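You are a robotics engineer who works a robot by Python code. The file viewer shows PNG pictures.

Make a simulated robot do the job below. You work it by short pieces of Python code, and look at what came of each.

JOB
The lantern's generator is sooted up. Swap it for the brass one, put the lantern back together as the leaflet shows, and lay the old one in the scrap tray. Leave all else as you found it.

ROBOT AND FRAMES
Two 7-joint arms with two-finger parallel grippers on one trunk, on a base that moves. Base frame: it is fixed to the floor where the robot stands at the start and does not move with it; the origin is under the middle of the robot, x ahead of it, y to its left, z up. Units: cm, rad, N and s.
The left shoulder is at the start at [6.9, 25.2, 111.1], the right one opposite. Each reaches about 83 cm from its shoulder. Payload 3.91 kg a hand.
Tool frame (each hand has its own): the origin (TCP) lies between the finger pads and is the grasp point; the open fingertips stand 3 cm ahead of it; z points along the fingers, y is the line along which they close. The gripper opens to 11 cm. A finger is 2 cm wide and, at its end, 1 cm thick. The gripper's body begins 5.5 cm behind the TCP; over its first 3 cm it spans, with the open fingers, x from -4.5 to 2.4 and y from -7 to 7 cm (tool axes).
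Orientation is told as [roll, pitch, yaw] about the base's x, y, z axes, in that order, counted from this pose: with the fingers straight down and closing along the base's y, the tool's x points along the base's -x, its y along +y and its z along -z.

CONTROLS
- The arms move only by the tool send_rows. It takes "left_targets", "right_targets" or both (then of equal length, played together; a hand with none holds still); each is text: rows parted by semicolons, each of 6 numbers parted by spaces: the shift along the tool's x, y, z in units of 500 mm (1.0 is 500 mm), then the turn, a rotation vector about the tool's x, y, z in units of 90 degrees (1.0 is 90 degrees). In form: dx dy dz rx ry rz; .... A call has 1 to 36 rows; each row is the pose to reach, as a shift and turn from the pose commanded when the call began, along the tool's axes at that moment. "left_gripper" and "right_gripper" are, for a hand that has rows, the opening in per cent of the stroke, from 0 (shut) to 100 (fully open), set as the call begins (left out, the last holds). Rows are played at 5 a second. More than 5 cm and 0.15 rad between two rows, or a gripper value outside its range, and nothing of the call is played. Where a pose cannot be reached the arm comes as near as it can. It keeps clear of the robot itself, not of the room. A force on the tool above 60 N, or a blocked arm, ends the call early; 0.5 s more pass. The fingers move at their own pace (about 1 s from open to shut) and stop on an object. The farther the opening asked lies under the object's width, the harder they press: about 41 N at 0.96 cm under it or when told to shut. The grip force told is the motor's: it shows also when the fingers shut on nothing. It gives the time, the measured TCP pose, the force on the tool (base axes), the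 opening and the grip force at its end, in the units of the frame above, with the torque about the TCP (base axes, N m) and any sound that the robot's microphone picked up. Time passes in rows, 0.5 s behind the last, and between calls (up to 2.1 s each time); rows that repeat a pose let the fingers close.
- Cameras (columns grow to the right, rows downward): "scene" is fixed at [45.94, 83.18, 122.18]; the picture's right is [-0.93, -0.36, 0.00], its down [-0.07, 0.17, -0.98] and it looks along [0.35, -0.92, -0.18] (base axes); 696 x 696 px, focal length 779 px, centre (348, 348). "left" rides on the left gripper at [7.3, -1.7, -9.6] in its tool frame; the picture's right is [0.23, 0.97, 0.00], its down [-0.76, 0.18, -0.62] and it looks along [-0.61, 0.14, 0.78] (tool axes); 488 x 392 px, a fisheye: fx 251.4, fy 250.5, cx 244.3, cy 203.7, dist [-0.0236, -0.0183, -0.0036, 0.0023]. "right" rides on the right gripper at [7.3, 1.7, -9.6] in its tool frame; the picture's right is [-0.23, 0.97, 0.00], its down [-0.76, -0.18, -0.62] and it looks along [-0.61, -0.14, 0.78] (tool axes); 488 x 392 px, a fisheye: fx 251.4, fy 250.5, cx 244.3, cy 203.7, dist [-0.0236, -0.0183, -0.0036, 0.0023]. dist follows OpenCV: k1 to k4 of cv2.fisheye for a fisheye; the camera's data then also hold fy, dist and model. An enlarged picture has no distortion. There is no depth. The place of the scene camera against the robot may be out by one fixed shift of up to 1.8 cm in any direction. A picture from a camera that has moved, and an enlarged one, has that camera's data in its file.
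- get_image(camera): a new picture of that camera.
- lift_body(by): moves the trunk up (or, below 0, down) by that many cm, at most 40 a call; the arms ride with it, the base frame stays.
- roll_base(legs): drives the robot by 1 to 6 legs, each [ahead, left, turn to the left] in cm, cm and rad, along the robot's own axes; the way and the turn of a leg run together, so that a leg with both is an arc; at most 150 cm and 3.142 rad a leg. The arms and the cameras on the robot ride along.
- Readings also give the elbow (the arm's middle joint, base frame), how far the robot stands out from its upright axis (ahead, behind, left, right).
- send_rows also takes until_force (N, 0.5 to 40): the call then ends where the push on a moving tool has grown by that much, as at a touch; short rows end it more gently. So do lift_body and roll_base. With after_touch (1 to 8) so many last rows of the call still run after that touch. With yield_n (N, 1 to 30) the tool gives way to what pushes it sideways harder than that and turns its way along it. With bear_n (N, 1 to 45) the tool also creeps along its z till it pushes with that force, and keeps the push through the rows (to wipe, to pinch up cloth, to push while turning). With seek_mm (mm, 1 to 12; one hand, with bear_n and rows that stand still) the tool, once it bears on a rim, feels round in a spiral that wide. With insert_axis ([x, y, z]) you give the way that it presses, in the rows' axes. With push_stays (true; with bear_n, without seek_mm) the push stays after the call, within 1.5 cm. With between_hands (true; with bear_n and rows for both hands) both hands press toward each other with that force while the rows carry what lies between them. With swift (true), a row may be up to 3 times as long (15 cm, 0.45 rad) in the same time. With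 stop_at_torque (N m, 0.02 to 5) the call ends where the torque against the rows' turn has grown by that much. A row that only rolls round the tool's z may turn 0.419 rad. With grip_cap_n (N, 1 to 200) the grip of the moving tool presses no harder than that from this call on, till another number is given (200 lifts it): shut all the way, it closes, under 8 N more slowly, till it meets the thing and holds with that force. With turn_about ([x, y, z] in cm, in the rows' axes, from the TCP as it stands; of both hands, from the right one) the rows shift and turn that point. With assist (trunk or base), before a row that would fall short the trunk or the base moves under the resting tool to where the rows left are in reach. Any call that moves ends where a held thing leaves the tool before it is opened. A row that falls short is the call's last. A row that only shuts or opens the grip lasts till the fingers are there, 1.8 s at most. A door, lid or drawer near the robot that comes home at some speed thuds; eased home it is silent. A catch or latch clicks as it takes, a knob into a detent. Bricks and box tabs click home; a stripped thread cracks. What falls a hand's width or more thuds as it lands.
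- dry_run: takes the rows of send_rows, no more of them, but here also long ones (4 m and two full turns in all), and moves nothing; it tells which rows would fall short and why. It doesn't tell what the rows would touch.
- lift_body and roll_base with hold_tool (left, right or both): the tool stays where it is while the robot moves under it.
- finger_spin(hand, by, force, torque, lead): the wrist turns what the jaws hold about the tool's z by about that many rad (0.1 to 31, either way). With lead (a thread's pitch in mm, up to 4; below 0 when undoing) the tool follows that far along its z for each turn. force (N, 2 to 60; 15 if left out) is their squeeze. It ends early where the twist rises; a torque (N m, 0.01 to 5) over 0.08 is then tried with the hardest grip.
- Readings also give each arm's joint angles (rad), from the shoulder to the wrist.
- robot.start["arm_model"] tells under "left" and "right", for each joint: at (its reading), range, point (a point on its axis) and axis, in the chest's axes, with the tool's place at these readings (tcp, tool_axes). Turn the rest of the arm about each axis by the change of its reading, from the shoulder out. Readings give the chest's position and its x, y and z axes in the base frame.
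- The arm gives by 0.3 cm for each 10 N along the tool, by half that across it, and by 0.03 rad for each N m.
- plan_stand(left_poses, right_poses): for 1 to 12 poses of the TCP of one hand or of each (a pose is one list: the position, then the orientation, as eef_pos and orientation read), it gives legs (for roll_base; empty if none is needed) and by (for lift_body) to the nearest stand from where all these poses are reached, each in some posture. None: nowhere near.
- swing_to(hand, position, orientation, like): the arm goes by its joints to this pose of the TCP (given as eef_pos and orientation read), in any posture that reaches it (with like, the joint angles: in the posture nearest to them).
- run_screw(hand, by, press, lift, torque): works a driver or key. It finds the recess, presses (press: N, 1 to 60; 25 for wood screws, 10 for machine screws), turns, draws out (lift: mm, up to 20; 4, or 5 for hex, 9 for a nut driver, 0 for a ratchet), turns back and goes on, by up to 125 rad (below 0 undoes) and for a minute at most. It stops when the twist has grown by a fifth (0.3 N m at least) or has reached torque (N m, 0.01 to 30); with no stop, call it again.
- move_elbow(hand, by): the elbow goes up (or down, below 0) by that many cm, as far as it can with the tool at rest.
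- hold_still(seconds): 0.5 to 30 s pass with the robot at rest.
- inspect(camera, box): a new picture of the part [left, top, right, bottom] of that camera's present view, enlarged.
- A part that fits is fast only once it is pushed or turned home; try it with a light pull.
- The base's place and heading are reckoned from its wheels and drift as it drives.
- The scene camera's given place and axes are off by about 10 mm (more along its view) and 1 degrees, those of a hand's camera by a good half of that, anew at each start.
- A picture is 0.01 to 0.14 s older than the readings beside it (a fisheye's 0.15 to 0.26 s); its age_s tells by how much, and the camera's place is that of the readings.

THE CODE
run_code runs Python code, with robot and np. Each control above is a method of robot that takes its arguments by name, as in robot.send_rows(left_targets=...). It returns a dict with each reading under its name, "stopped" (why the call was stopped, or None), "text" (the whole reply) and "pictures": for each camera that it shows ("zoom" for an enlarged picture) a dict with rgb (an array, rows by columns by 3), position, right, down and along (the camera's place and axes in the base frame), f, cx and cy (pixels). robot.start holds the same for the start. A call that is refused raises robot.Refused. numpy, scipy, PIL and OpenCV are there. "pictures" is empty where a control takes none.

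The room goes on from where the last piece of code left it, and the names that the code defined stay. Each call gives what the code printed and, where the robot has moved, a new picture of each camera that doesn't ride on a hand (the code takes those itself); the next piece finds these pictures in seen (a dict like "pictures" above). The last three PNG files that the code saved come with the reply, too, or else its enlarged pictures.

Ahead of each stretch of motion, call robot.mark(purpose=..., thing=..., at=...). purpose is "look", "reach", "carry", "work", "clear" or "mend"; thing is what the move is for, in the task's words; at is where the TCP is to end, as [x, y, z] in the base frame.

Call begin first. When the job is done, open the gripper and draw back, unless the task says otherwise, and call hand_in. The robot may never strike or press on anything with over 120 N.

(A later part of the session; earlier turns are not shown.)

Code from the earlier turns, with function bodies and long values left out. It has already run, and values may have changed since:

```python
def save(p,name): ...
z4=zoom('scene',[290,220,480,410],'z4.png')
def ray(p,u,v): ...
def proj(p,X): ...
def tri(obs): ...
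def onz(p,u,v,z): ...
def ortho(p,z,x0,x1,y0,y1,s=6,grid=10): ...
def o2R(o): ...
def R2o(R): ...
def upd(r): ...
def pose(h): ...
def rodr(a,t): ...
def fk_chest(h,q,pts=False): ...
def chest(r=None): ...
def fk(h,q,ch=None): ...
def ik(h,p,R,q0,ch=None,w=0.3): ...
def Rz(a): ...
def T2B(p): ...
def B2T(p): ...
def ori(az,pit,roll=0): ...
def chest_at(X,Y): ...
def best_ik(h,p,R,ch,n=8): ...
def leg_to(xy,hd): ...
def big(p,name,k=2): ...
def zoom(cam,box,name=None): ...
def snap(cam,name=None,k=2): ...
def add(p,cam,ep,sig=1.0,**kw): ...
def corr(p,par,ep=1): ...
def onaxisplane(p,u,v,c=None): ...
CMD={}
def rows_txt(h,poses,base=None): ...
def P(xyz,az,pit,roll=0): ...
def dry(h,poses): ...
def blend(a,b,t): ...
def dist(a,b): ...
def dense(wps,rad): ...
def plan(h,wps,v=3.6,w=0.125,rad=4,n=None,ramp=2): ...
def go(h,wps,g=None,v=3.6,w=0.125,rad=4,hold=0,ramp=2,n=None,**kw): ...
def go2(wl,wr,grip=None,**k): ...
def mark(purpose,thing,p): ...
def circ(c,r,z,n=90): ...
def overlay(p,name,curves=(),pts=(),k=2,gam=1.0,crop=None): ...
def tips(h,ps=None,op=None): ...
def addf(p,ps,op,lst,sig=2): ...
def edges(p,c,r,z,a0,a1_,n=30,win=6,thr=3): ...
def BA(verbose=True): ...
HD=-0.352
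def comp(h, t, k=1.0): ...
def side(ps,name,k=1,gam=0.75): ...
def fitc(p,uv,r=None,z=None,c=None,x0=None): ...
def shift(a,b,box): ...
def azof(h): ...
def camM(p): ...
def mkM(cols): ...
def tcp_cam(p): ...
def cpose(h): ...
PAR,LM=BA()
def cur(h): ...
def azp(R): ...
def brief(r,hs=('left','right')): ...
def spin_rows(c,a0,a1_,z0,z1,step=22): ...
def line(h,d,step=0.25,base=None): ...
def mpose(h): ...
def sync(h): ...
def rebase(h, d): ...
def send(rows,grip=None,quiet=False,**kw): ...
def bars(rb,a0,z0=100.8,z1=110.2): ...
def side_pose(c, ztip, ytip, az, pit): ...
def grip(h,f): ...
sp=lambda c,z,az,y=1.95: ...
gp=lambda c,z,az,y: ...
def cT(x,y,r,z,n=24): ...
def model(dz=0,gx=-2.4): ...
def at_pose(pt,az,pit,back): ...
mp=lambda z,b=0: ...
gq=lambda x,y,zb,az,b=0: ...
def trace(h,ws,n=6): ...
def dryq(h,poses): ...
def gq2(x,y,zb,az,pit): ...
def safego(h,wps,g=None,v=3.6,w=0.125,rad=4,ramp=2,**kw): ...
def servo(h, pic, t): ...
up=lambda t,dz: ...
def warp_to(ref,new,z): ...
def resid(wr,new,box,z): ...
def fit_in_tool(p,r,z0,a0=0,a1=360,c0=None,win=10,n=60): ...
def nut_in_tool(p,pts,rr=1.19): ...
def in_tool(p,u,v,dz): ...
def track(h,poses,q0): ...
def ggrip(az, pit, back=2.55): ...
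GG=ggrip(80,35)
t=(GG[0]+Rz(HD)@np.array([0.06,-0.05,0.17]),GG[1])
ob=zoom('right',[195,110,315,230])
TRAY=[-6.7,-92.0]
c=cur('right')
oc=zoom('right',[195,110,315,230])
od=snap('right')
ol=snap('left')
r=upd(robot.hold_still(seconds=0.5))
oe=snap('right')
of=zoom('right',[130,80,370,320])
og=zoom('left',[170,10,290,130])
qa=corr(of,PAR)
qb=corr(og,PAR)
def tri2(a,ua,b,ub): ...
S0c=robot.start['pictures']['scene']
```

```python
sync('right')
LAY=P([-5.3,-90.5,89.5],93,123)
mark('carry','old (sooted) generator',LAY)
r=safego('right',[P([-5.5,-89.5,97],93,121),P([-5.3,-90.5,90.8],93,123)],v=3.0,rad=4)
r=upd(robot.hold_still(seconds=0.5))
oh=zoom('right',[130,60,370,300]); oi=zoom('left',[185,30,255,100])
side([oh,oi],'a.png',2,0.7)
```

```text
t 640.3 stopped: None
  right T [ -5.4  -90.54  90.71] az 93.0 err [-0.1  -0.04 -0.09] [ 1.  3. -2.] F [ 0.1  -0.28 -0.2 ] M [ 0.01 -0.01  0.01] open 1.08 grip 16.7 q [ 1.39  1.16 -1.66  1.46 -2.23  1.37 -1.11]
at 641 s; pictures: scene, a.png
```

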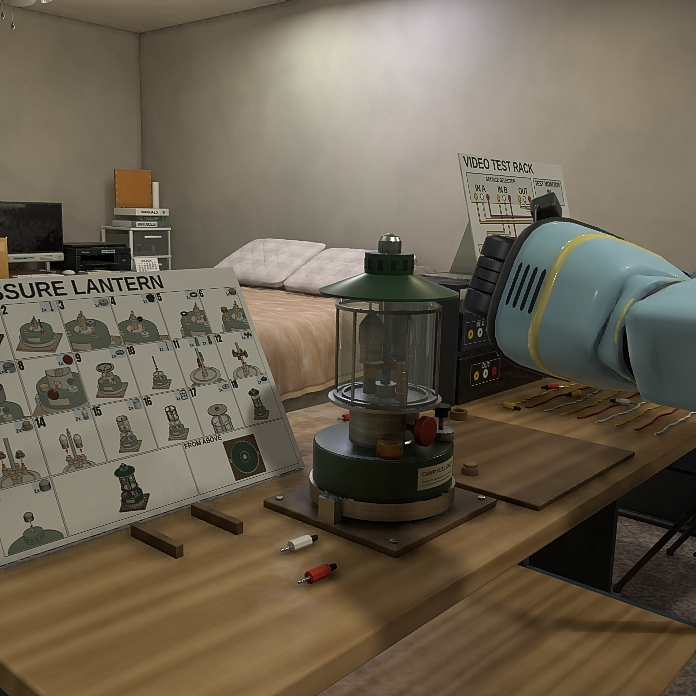

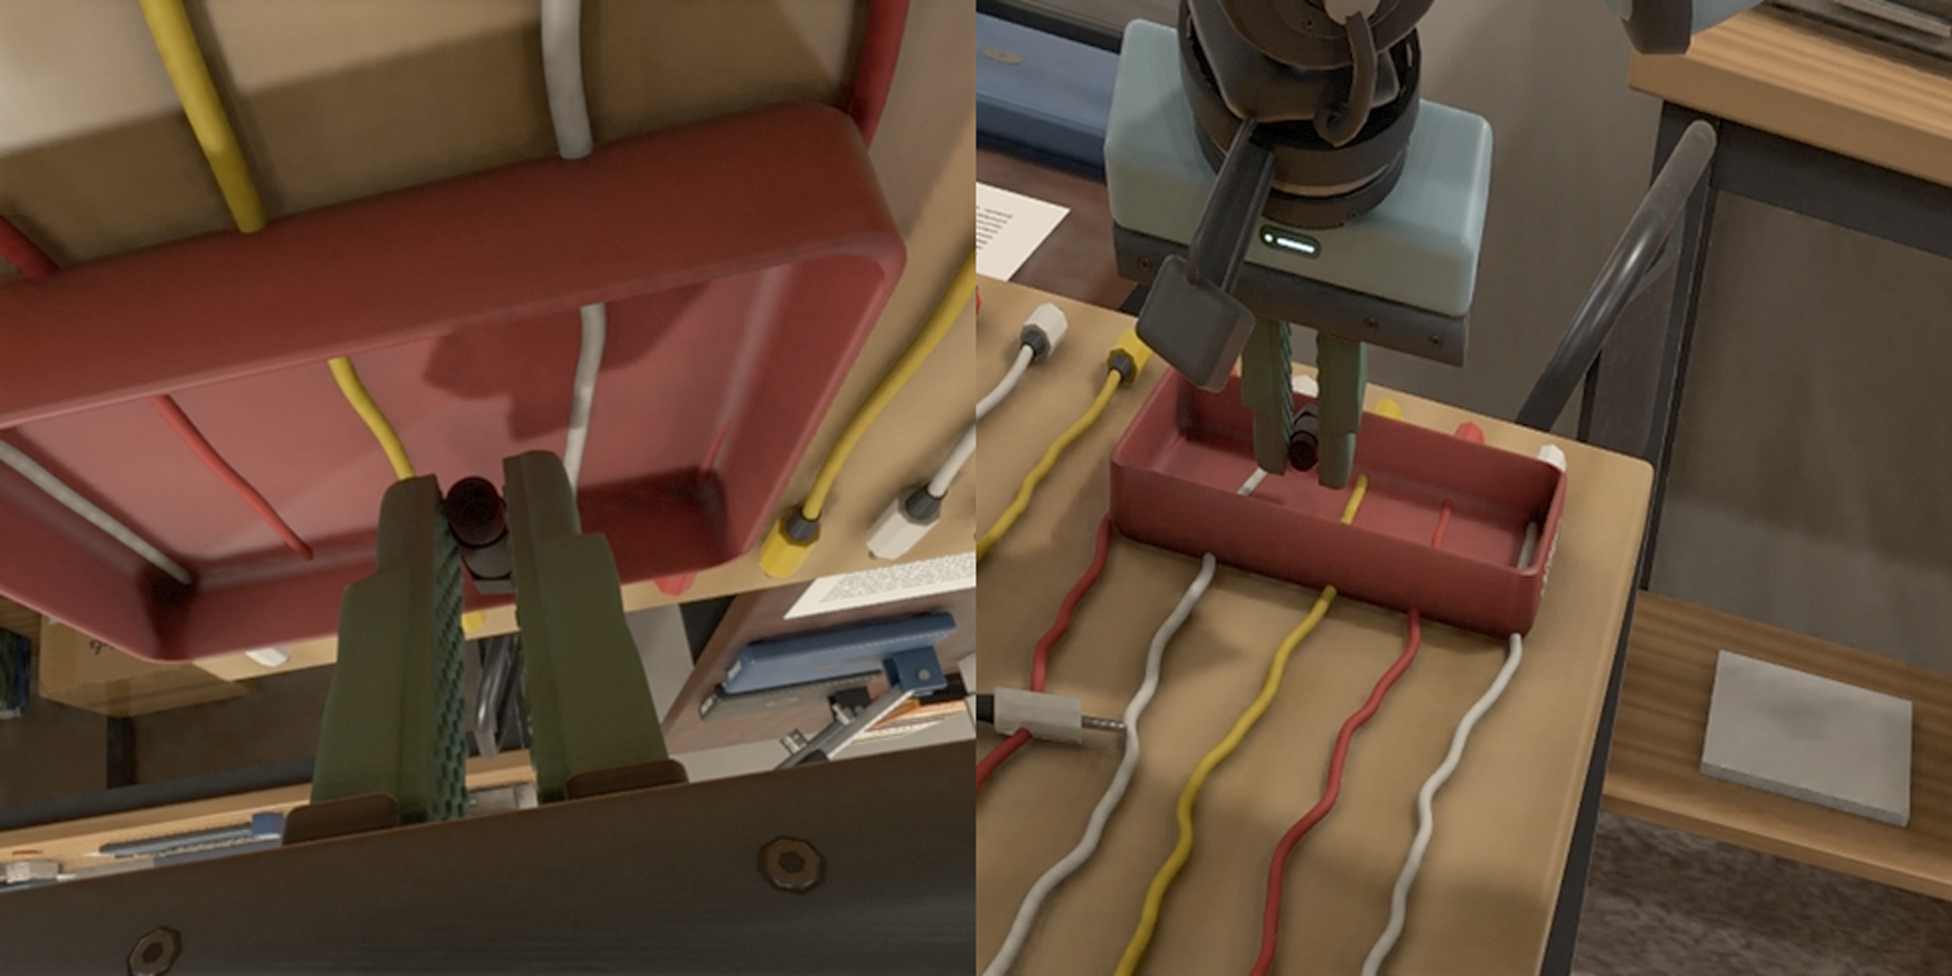

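```python
r=send({'right':line('right',[0,0,-2.0],0.25)},until_force=2.0)
print(B2T(CMD['right'][0]))
oh=zoom('right',[170,100,330,260]); oi=zoom('left',[195,45,245,95])
side([oh,oi],'a.png',2,0.7)
```

```text
t 642.7 stopped: stopped in row 7 (right hand): the force on the tool changed by as much as was asked; the commanded pose now lies on the row's line, as far along as the tool got
  right T [ -5.36 -90.51  89.54] az 93.0 err [-0.06 -0.01  0.1 ] [ 3.  0. -0.] F [0.75 1.45 1.5 ] M [ 0.02  0.02 -0.01] open 1.08 grip 16.9 q [ 1.36  1.14 -1.67  1.44 -2.24  1.35 -1.09]
  > stopped in row 7 (right hand): the force on the tool changed by as much as was asked; the commanded pose now lies on the row's line, as far along as the tool got
[ -5.3  -90.5   89.44]
at 643 s; pictures: scene, a.png
```

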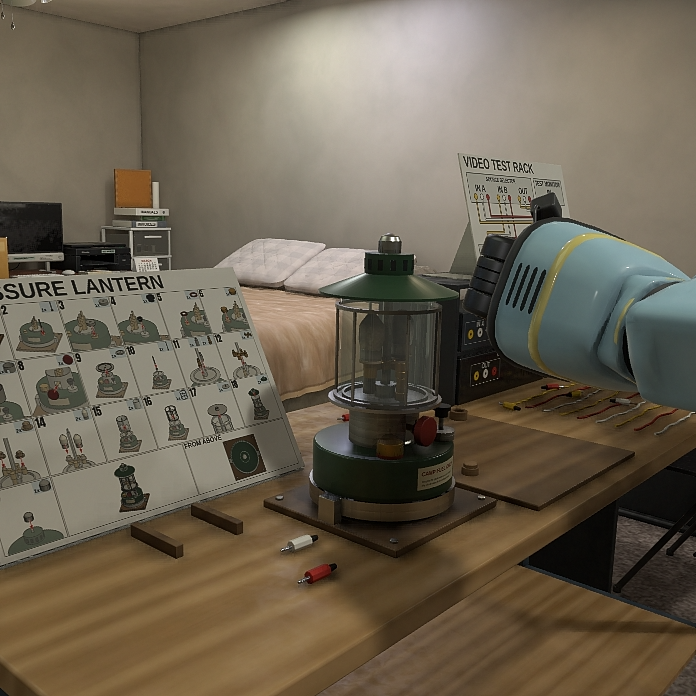

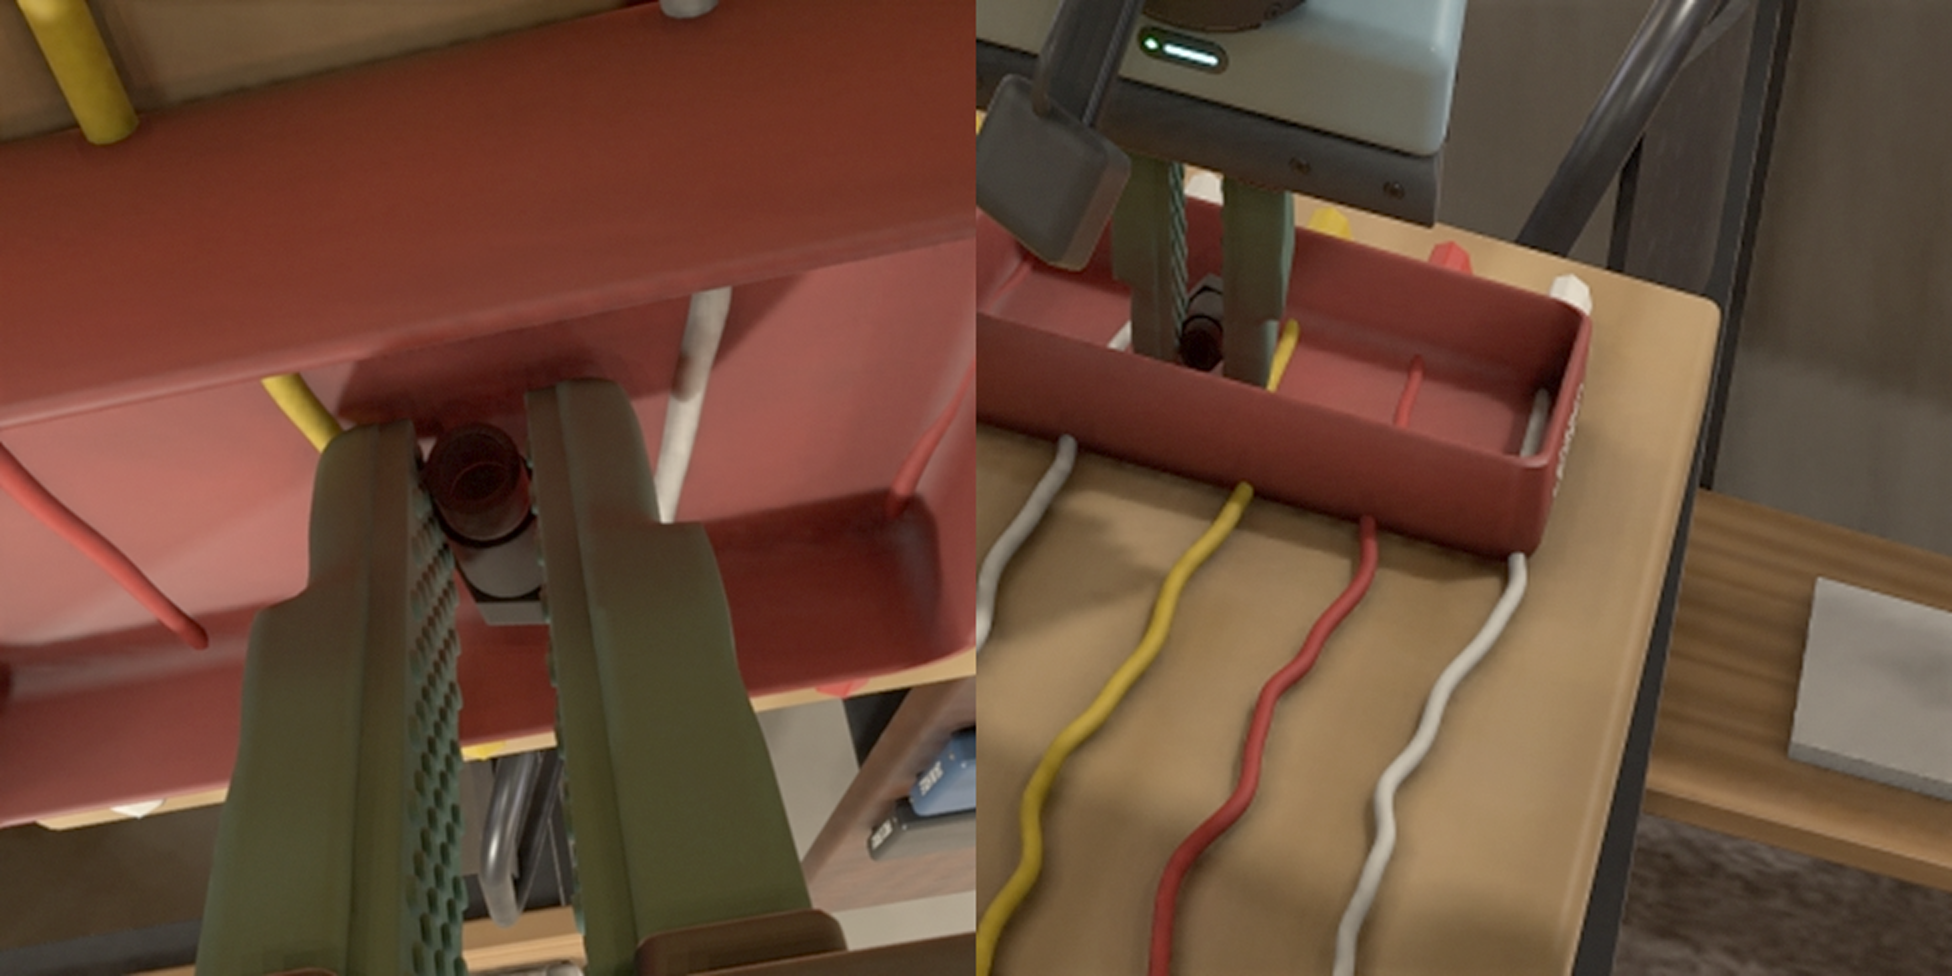

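```python
END=P([-12,-76,106],93,100)
mark('clear','old (sooted) generator',END)
c=cur('right')
r=send({'right':[up(c,0.15),up(c,0.15)]},{'right':3.2})
r=safego('right',[P([-5.3,-88,96],93,121),END],g=5.0,v=3.0,rad=4)
r=upd(robot.hold_still(seconds=1.0))
oj=zoom('right',[150,110,350,310]); ok_=zoom('left',[190,35,250,95])
side([oj,ok_],'a.png',2,0.7)
s_=snap('scene'); side([s_,S0c],'b.png',1.4,0.8)
side([zoom('scene',[300,380,500,580])],'c.png',1.4,0.7)
```

```text
t 643.5 stopped: None
  right T [ -5.31 -90.51  89.68] az 93.0 err [-0.01 -0.01  0.09] [3. 1. 0.] F [1.22 0.45 0.2 ] M [ 0.01 -0.01 -0.01] open 3.14 grip 0.1 q [ 1.37  1.14 -1.66  1.44 -2.24  1.35 -1.09]
t 645.8 stopped: None
  right T [-12.16 -76.05 106.02] az 93.1 err [-0.16 -0.05  0.02] [ 1. -3.  2.] F [ 0.14  0.48 -0.1 ] M [ 0.04 -0.    0.01] open 5.0 grip 0.1 q [ 1.57  1.36 -1.4   2.02 -1.74  1.7  -0.96]
at 647 s; pictures: scene, a.png, b.png, c.png
```

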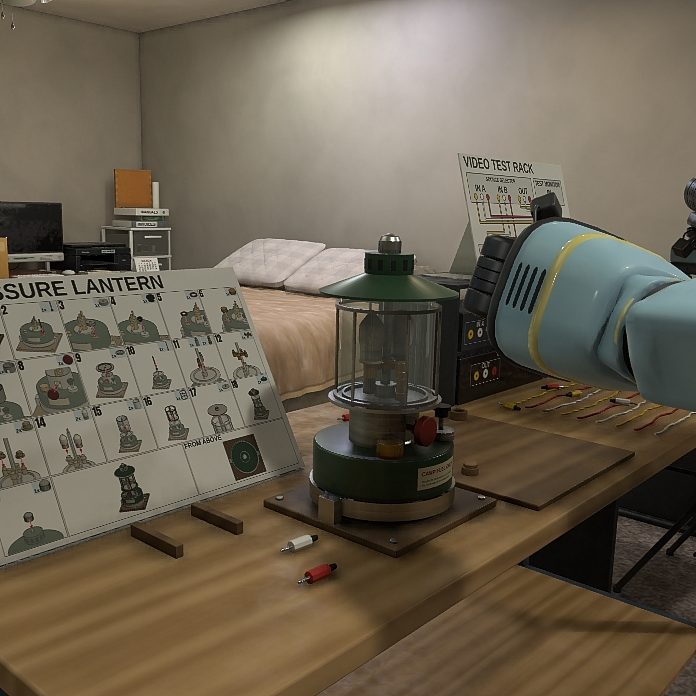

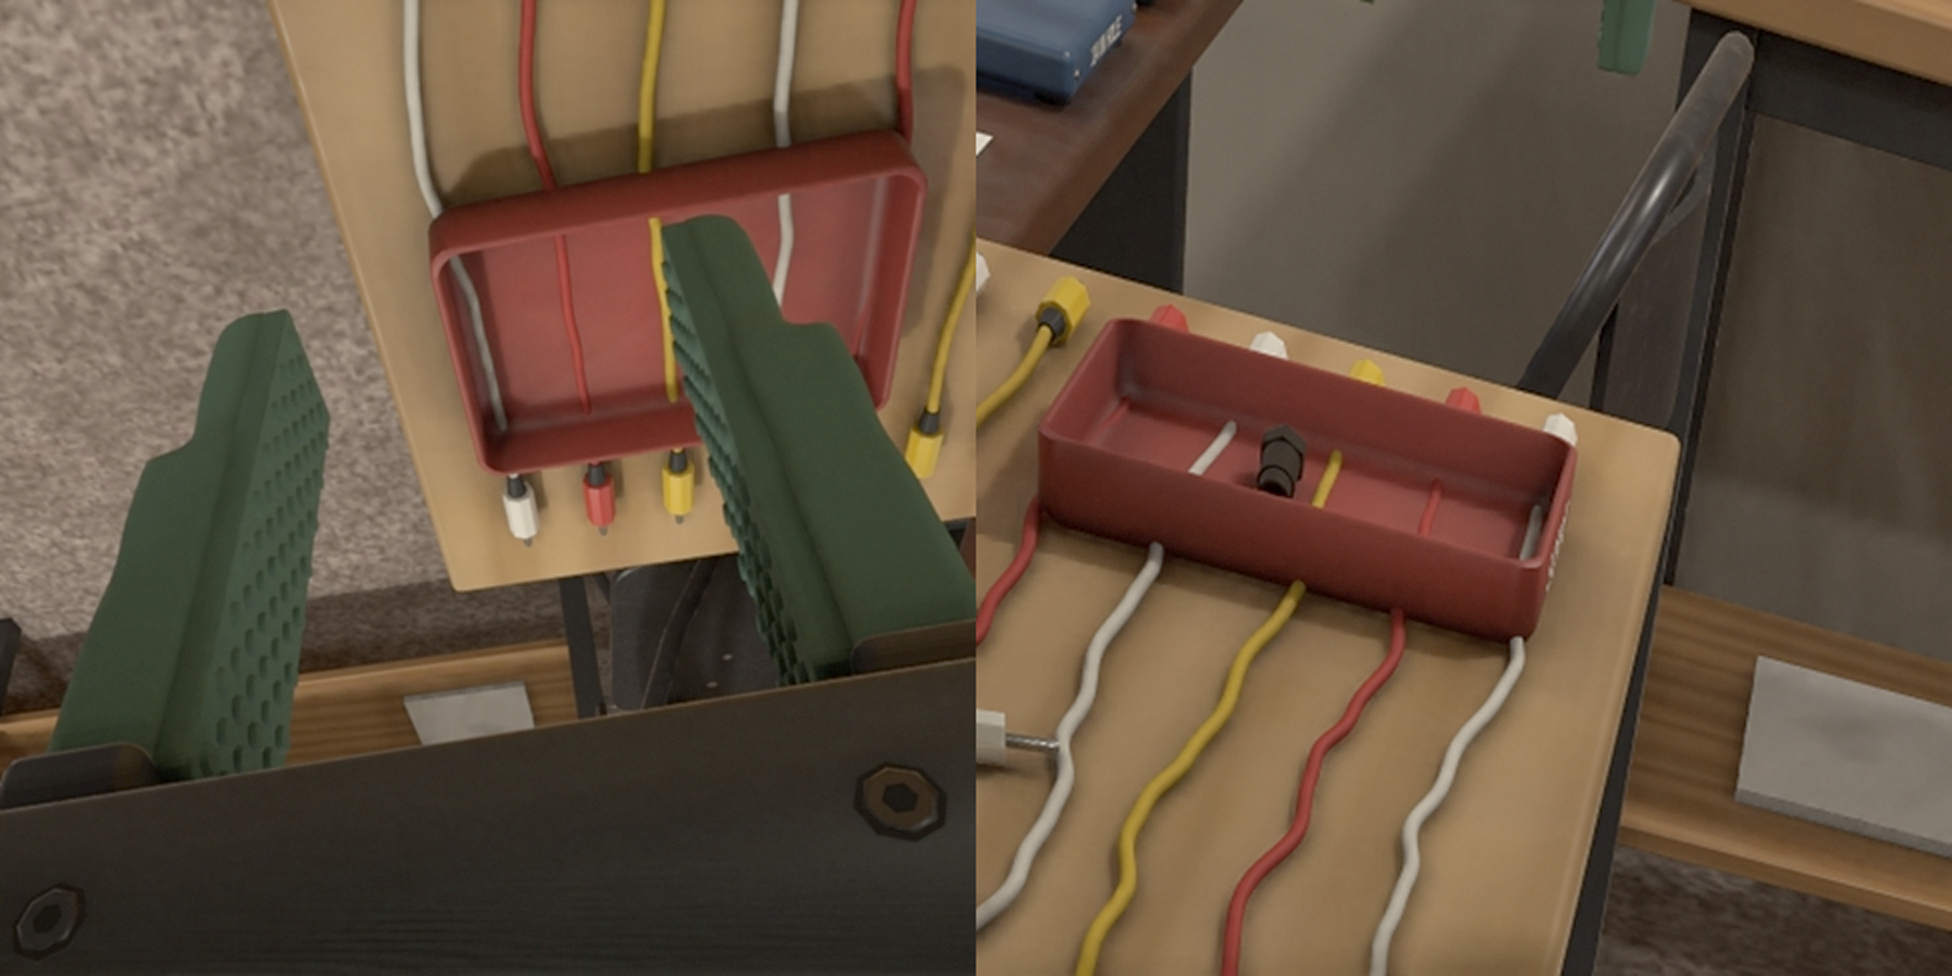

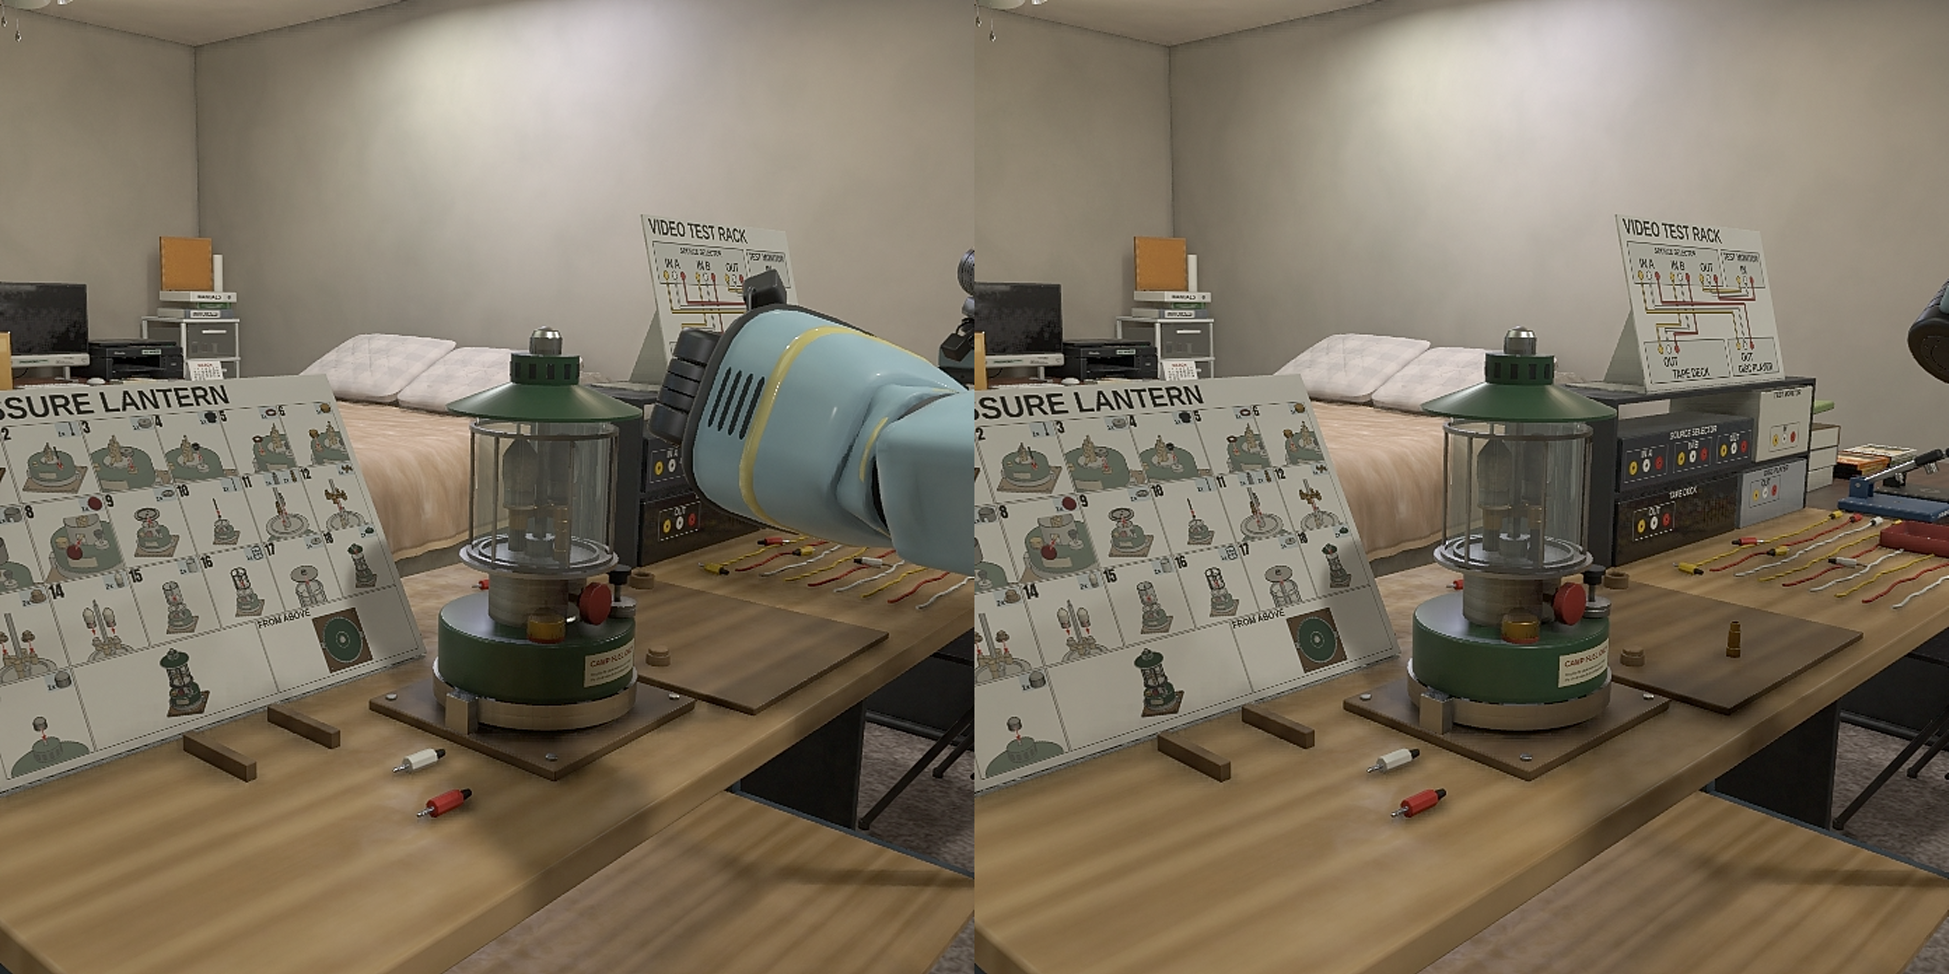

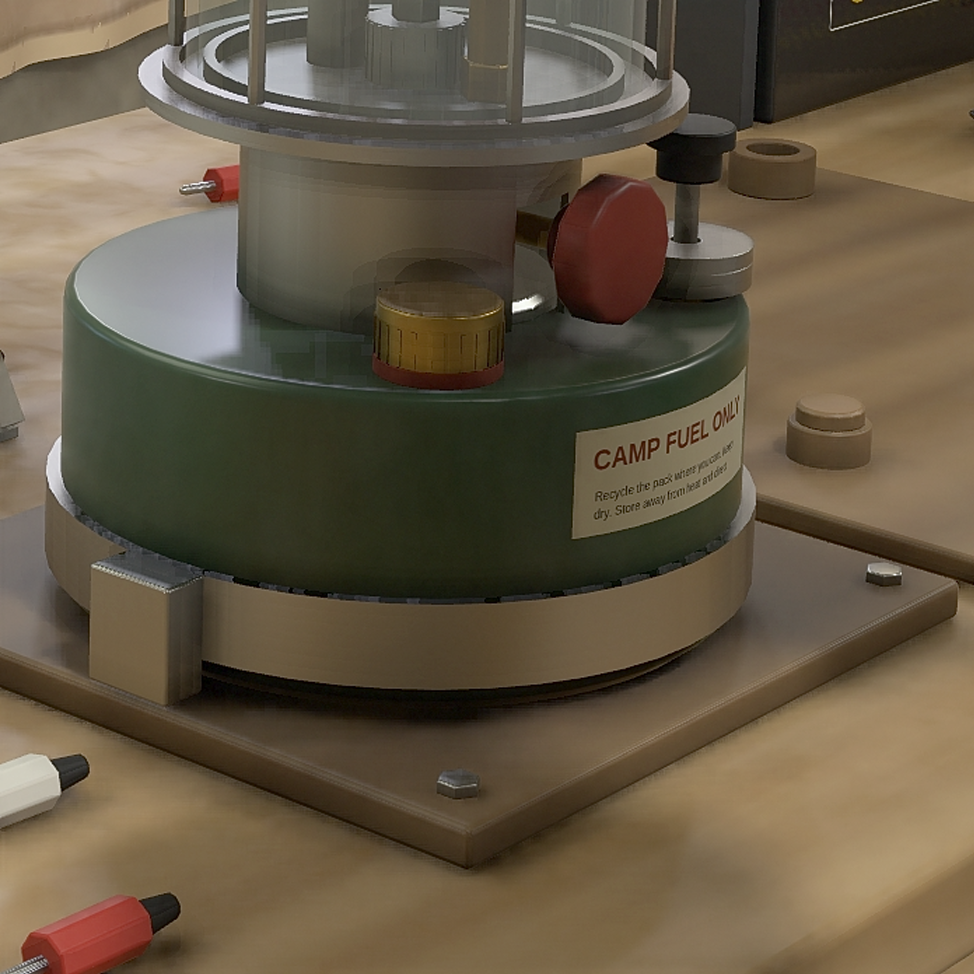

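Request:
hand_in()

```text
Handed in.
```

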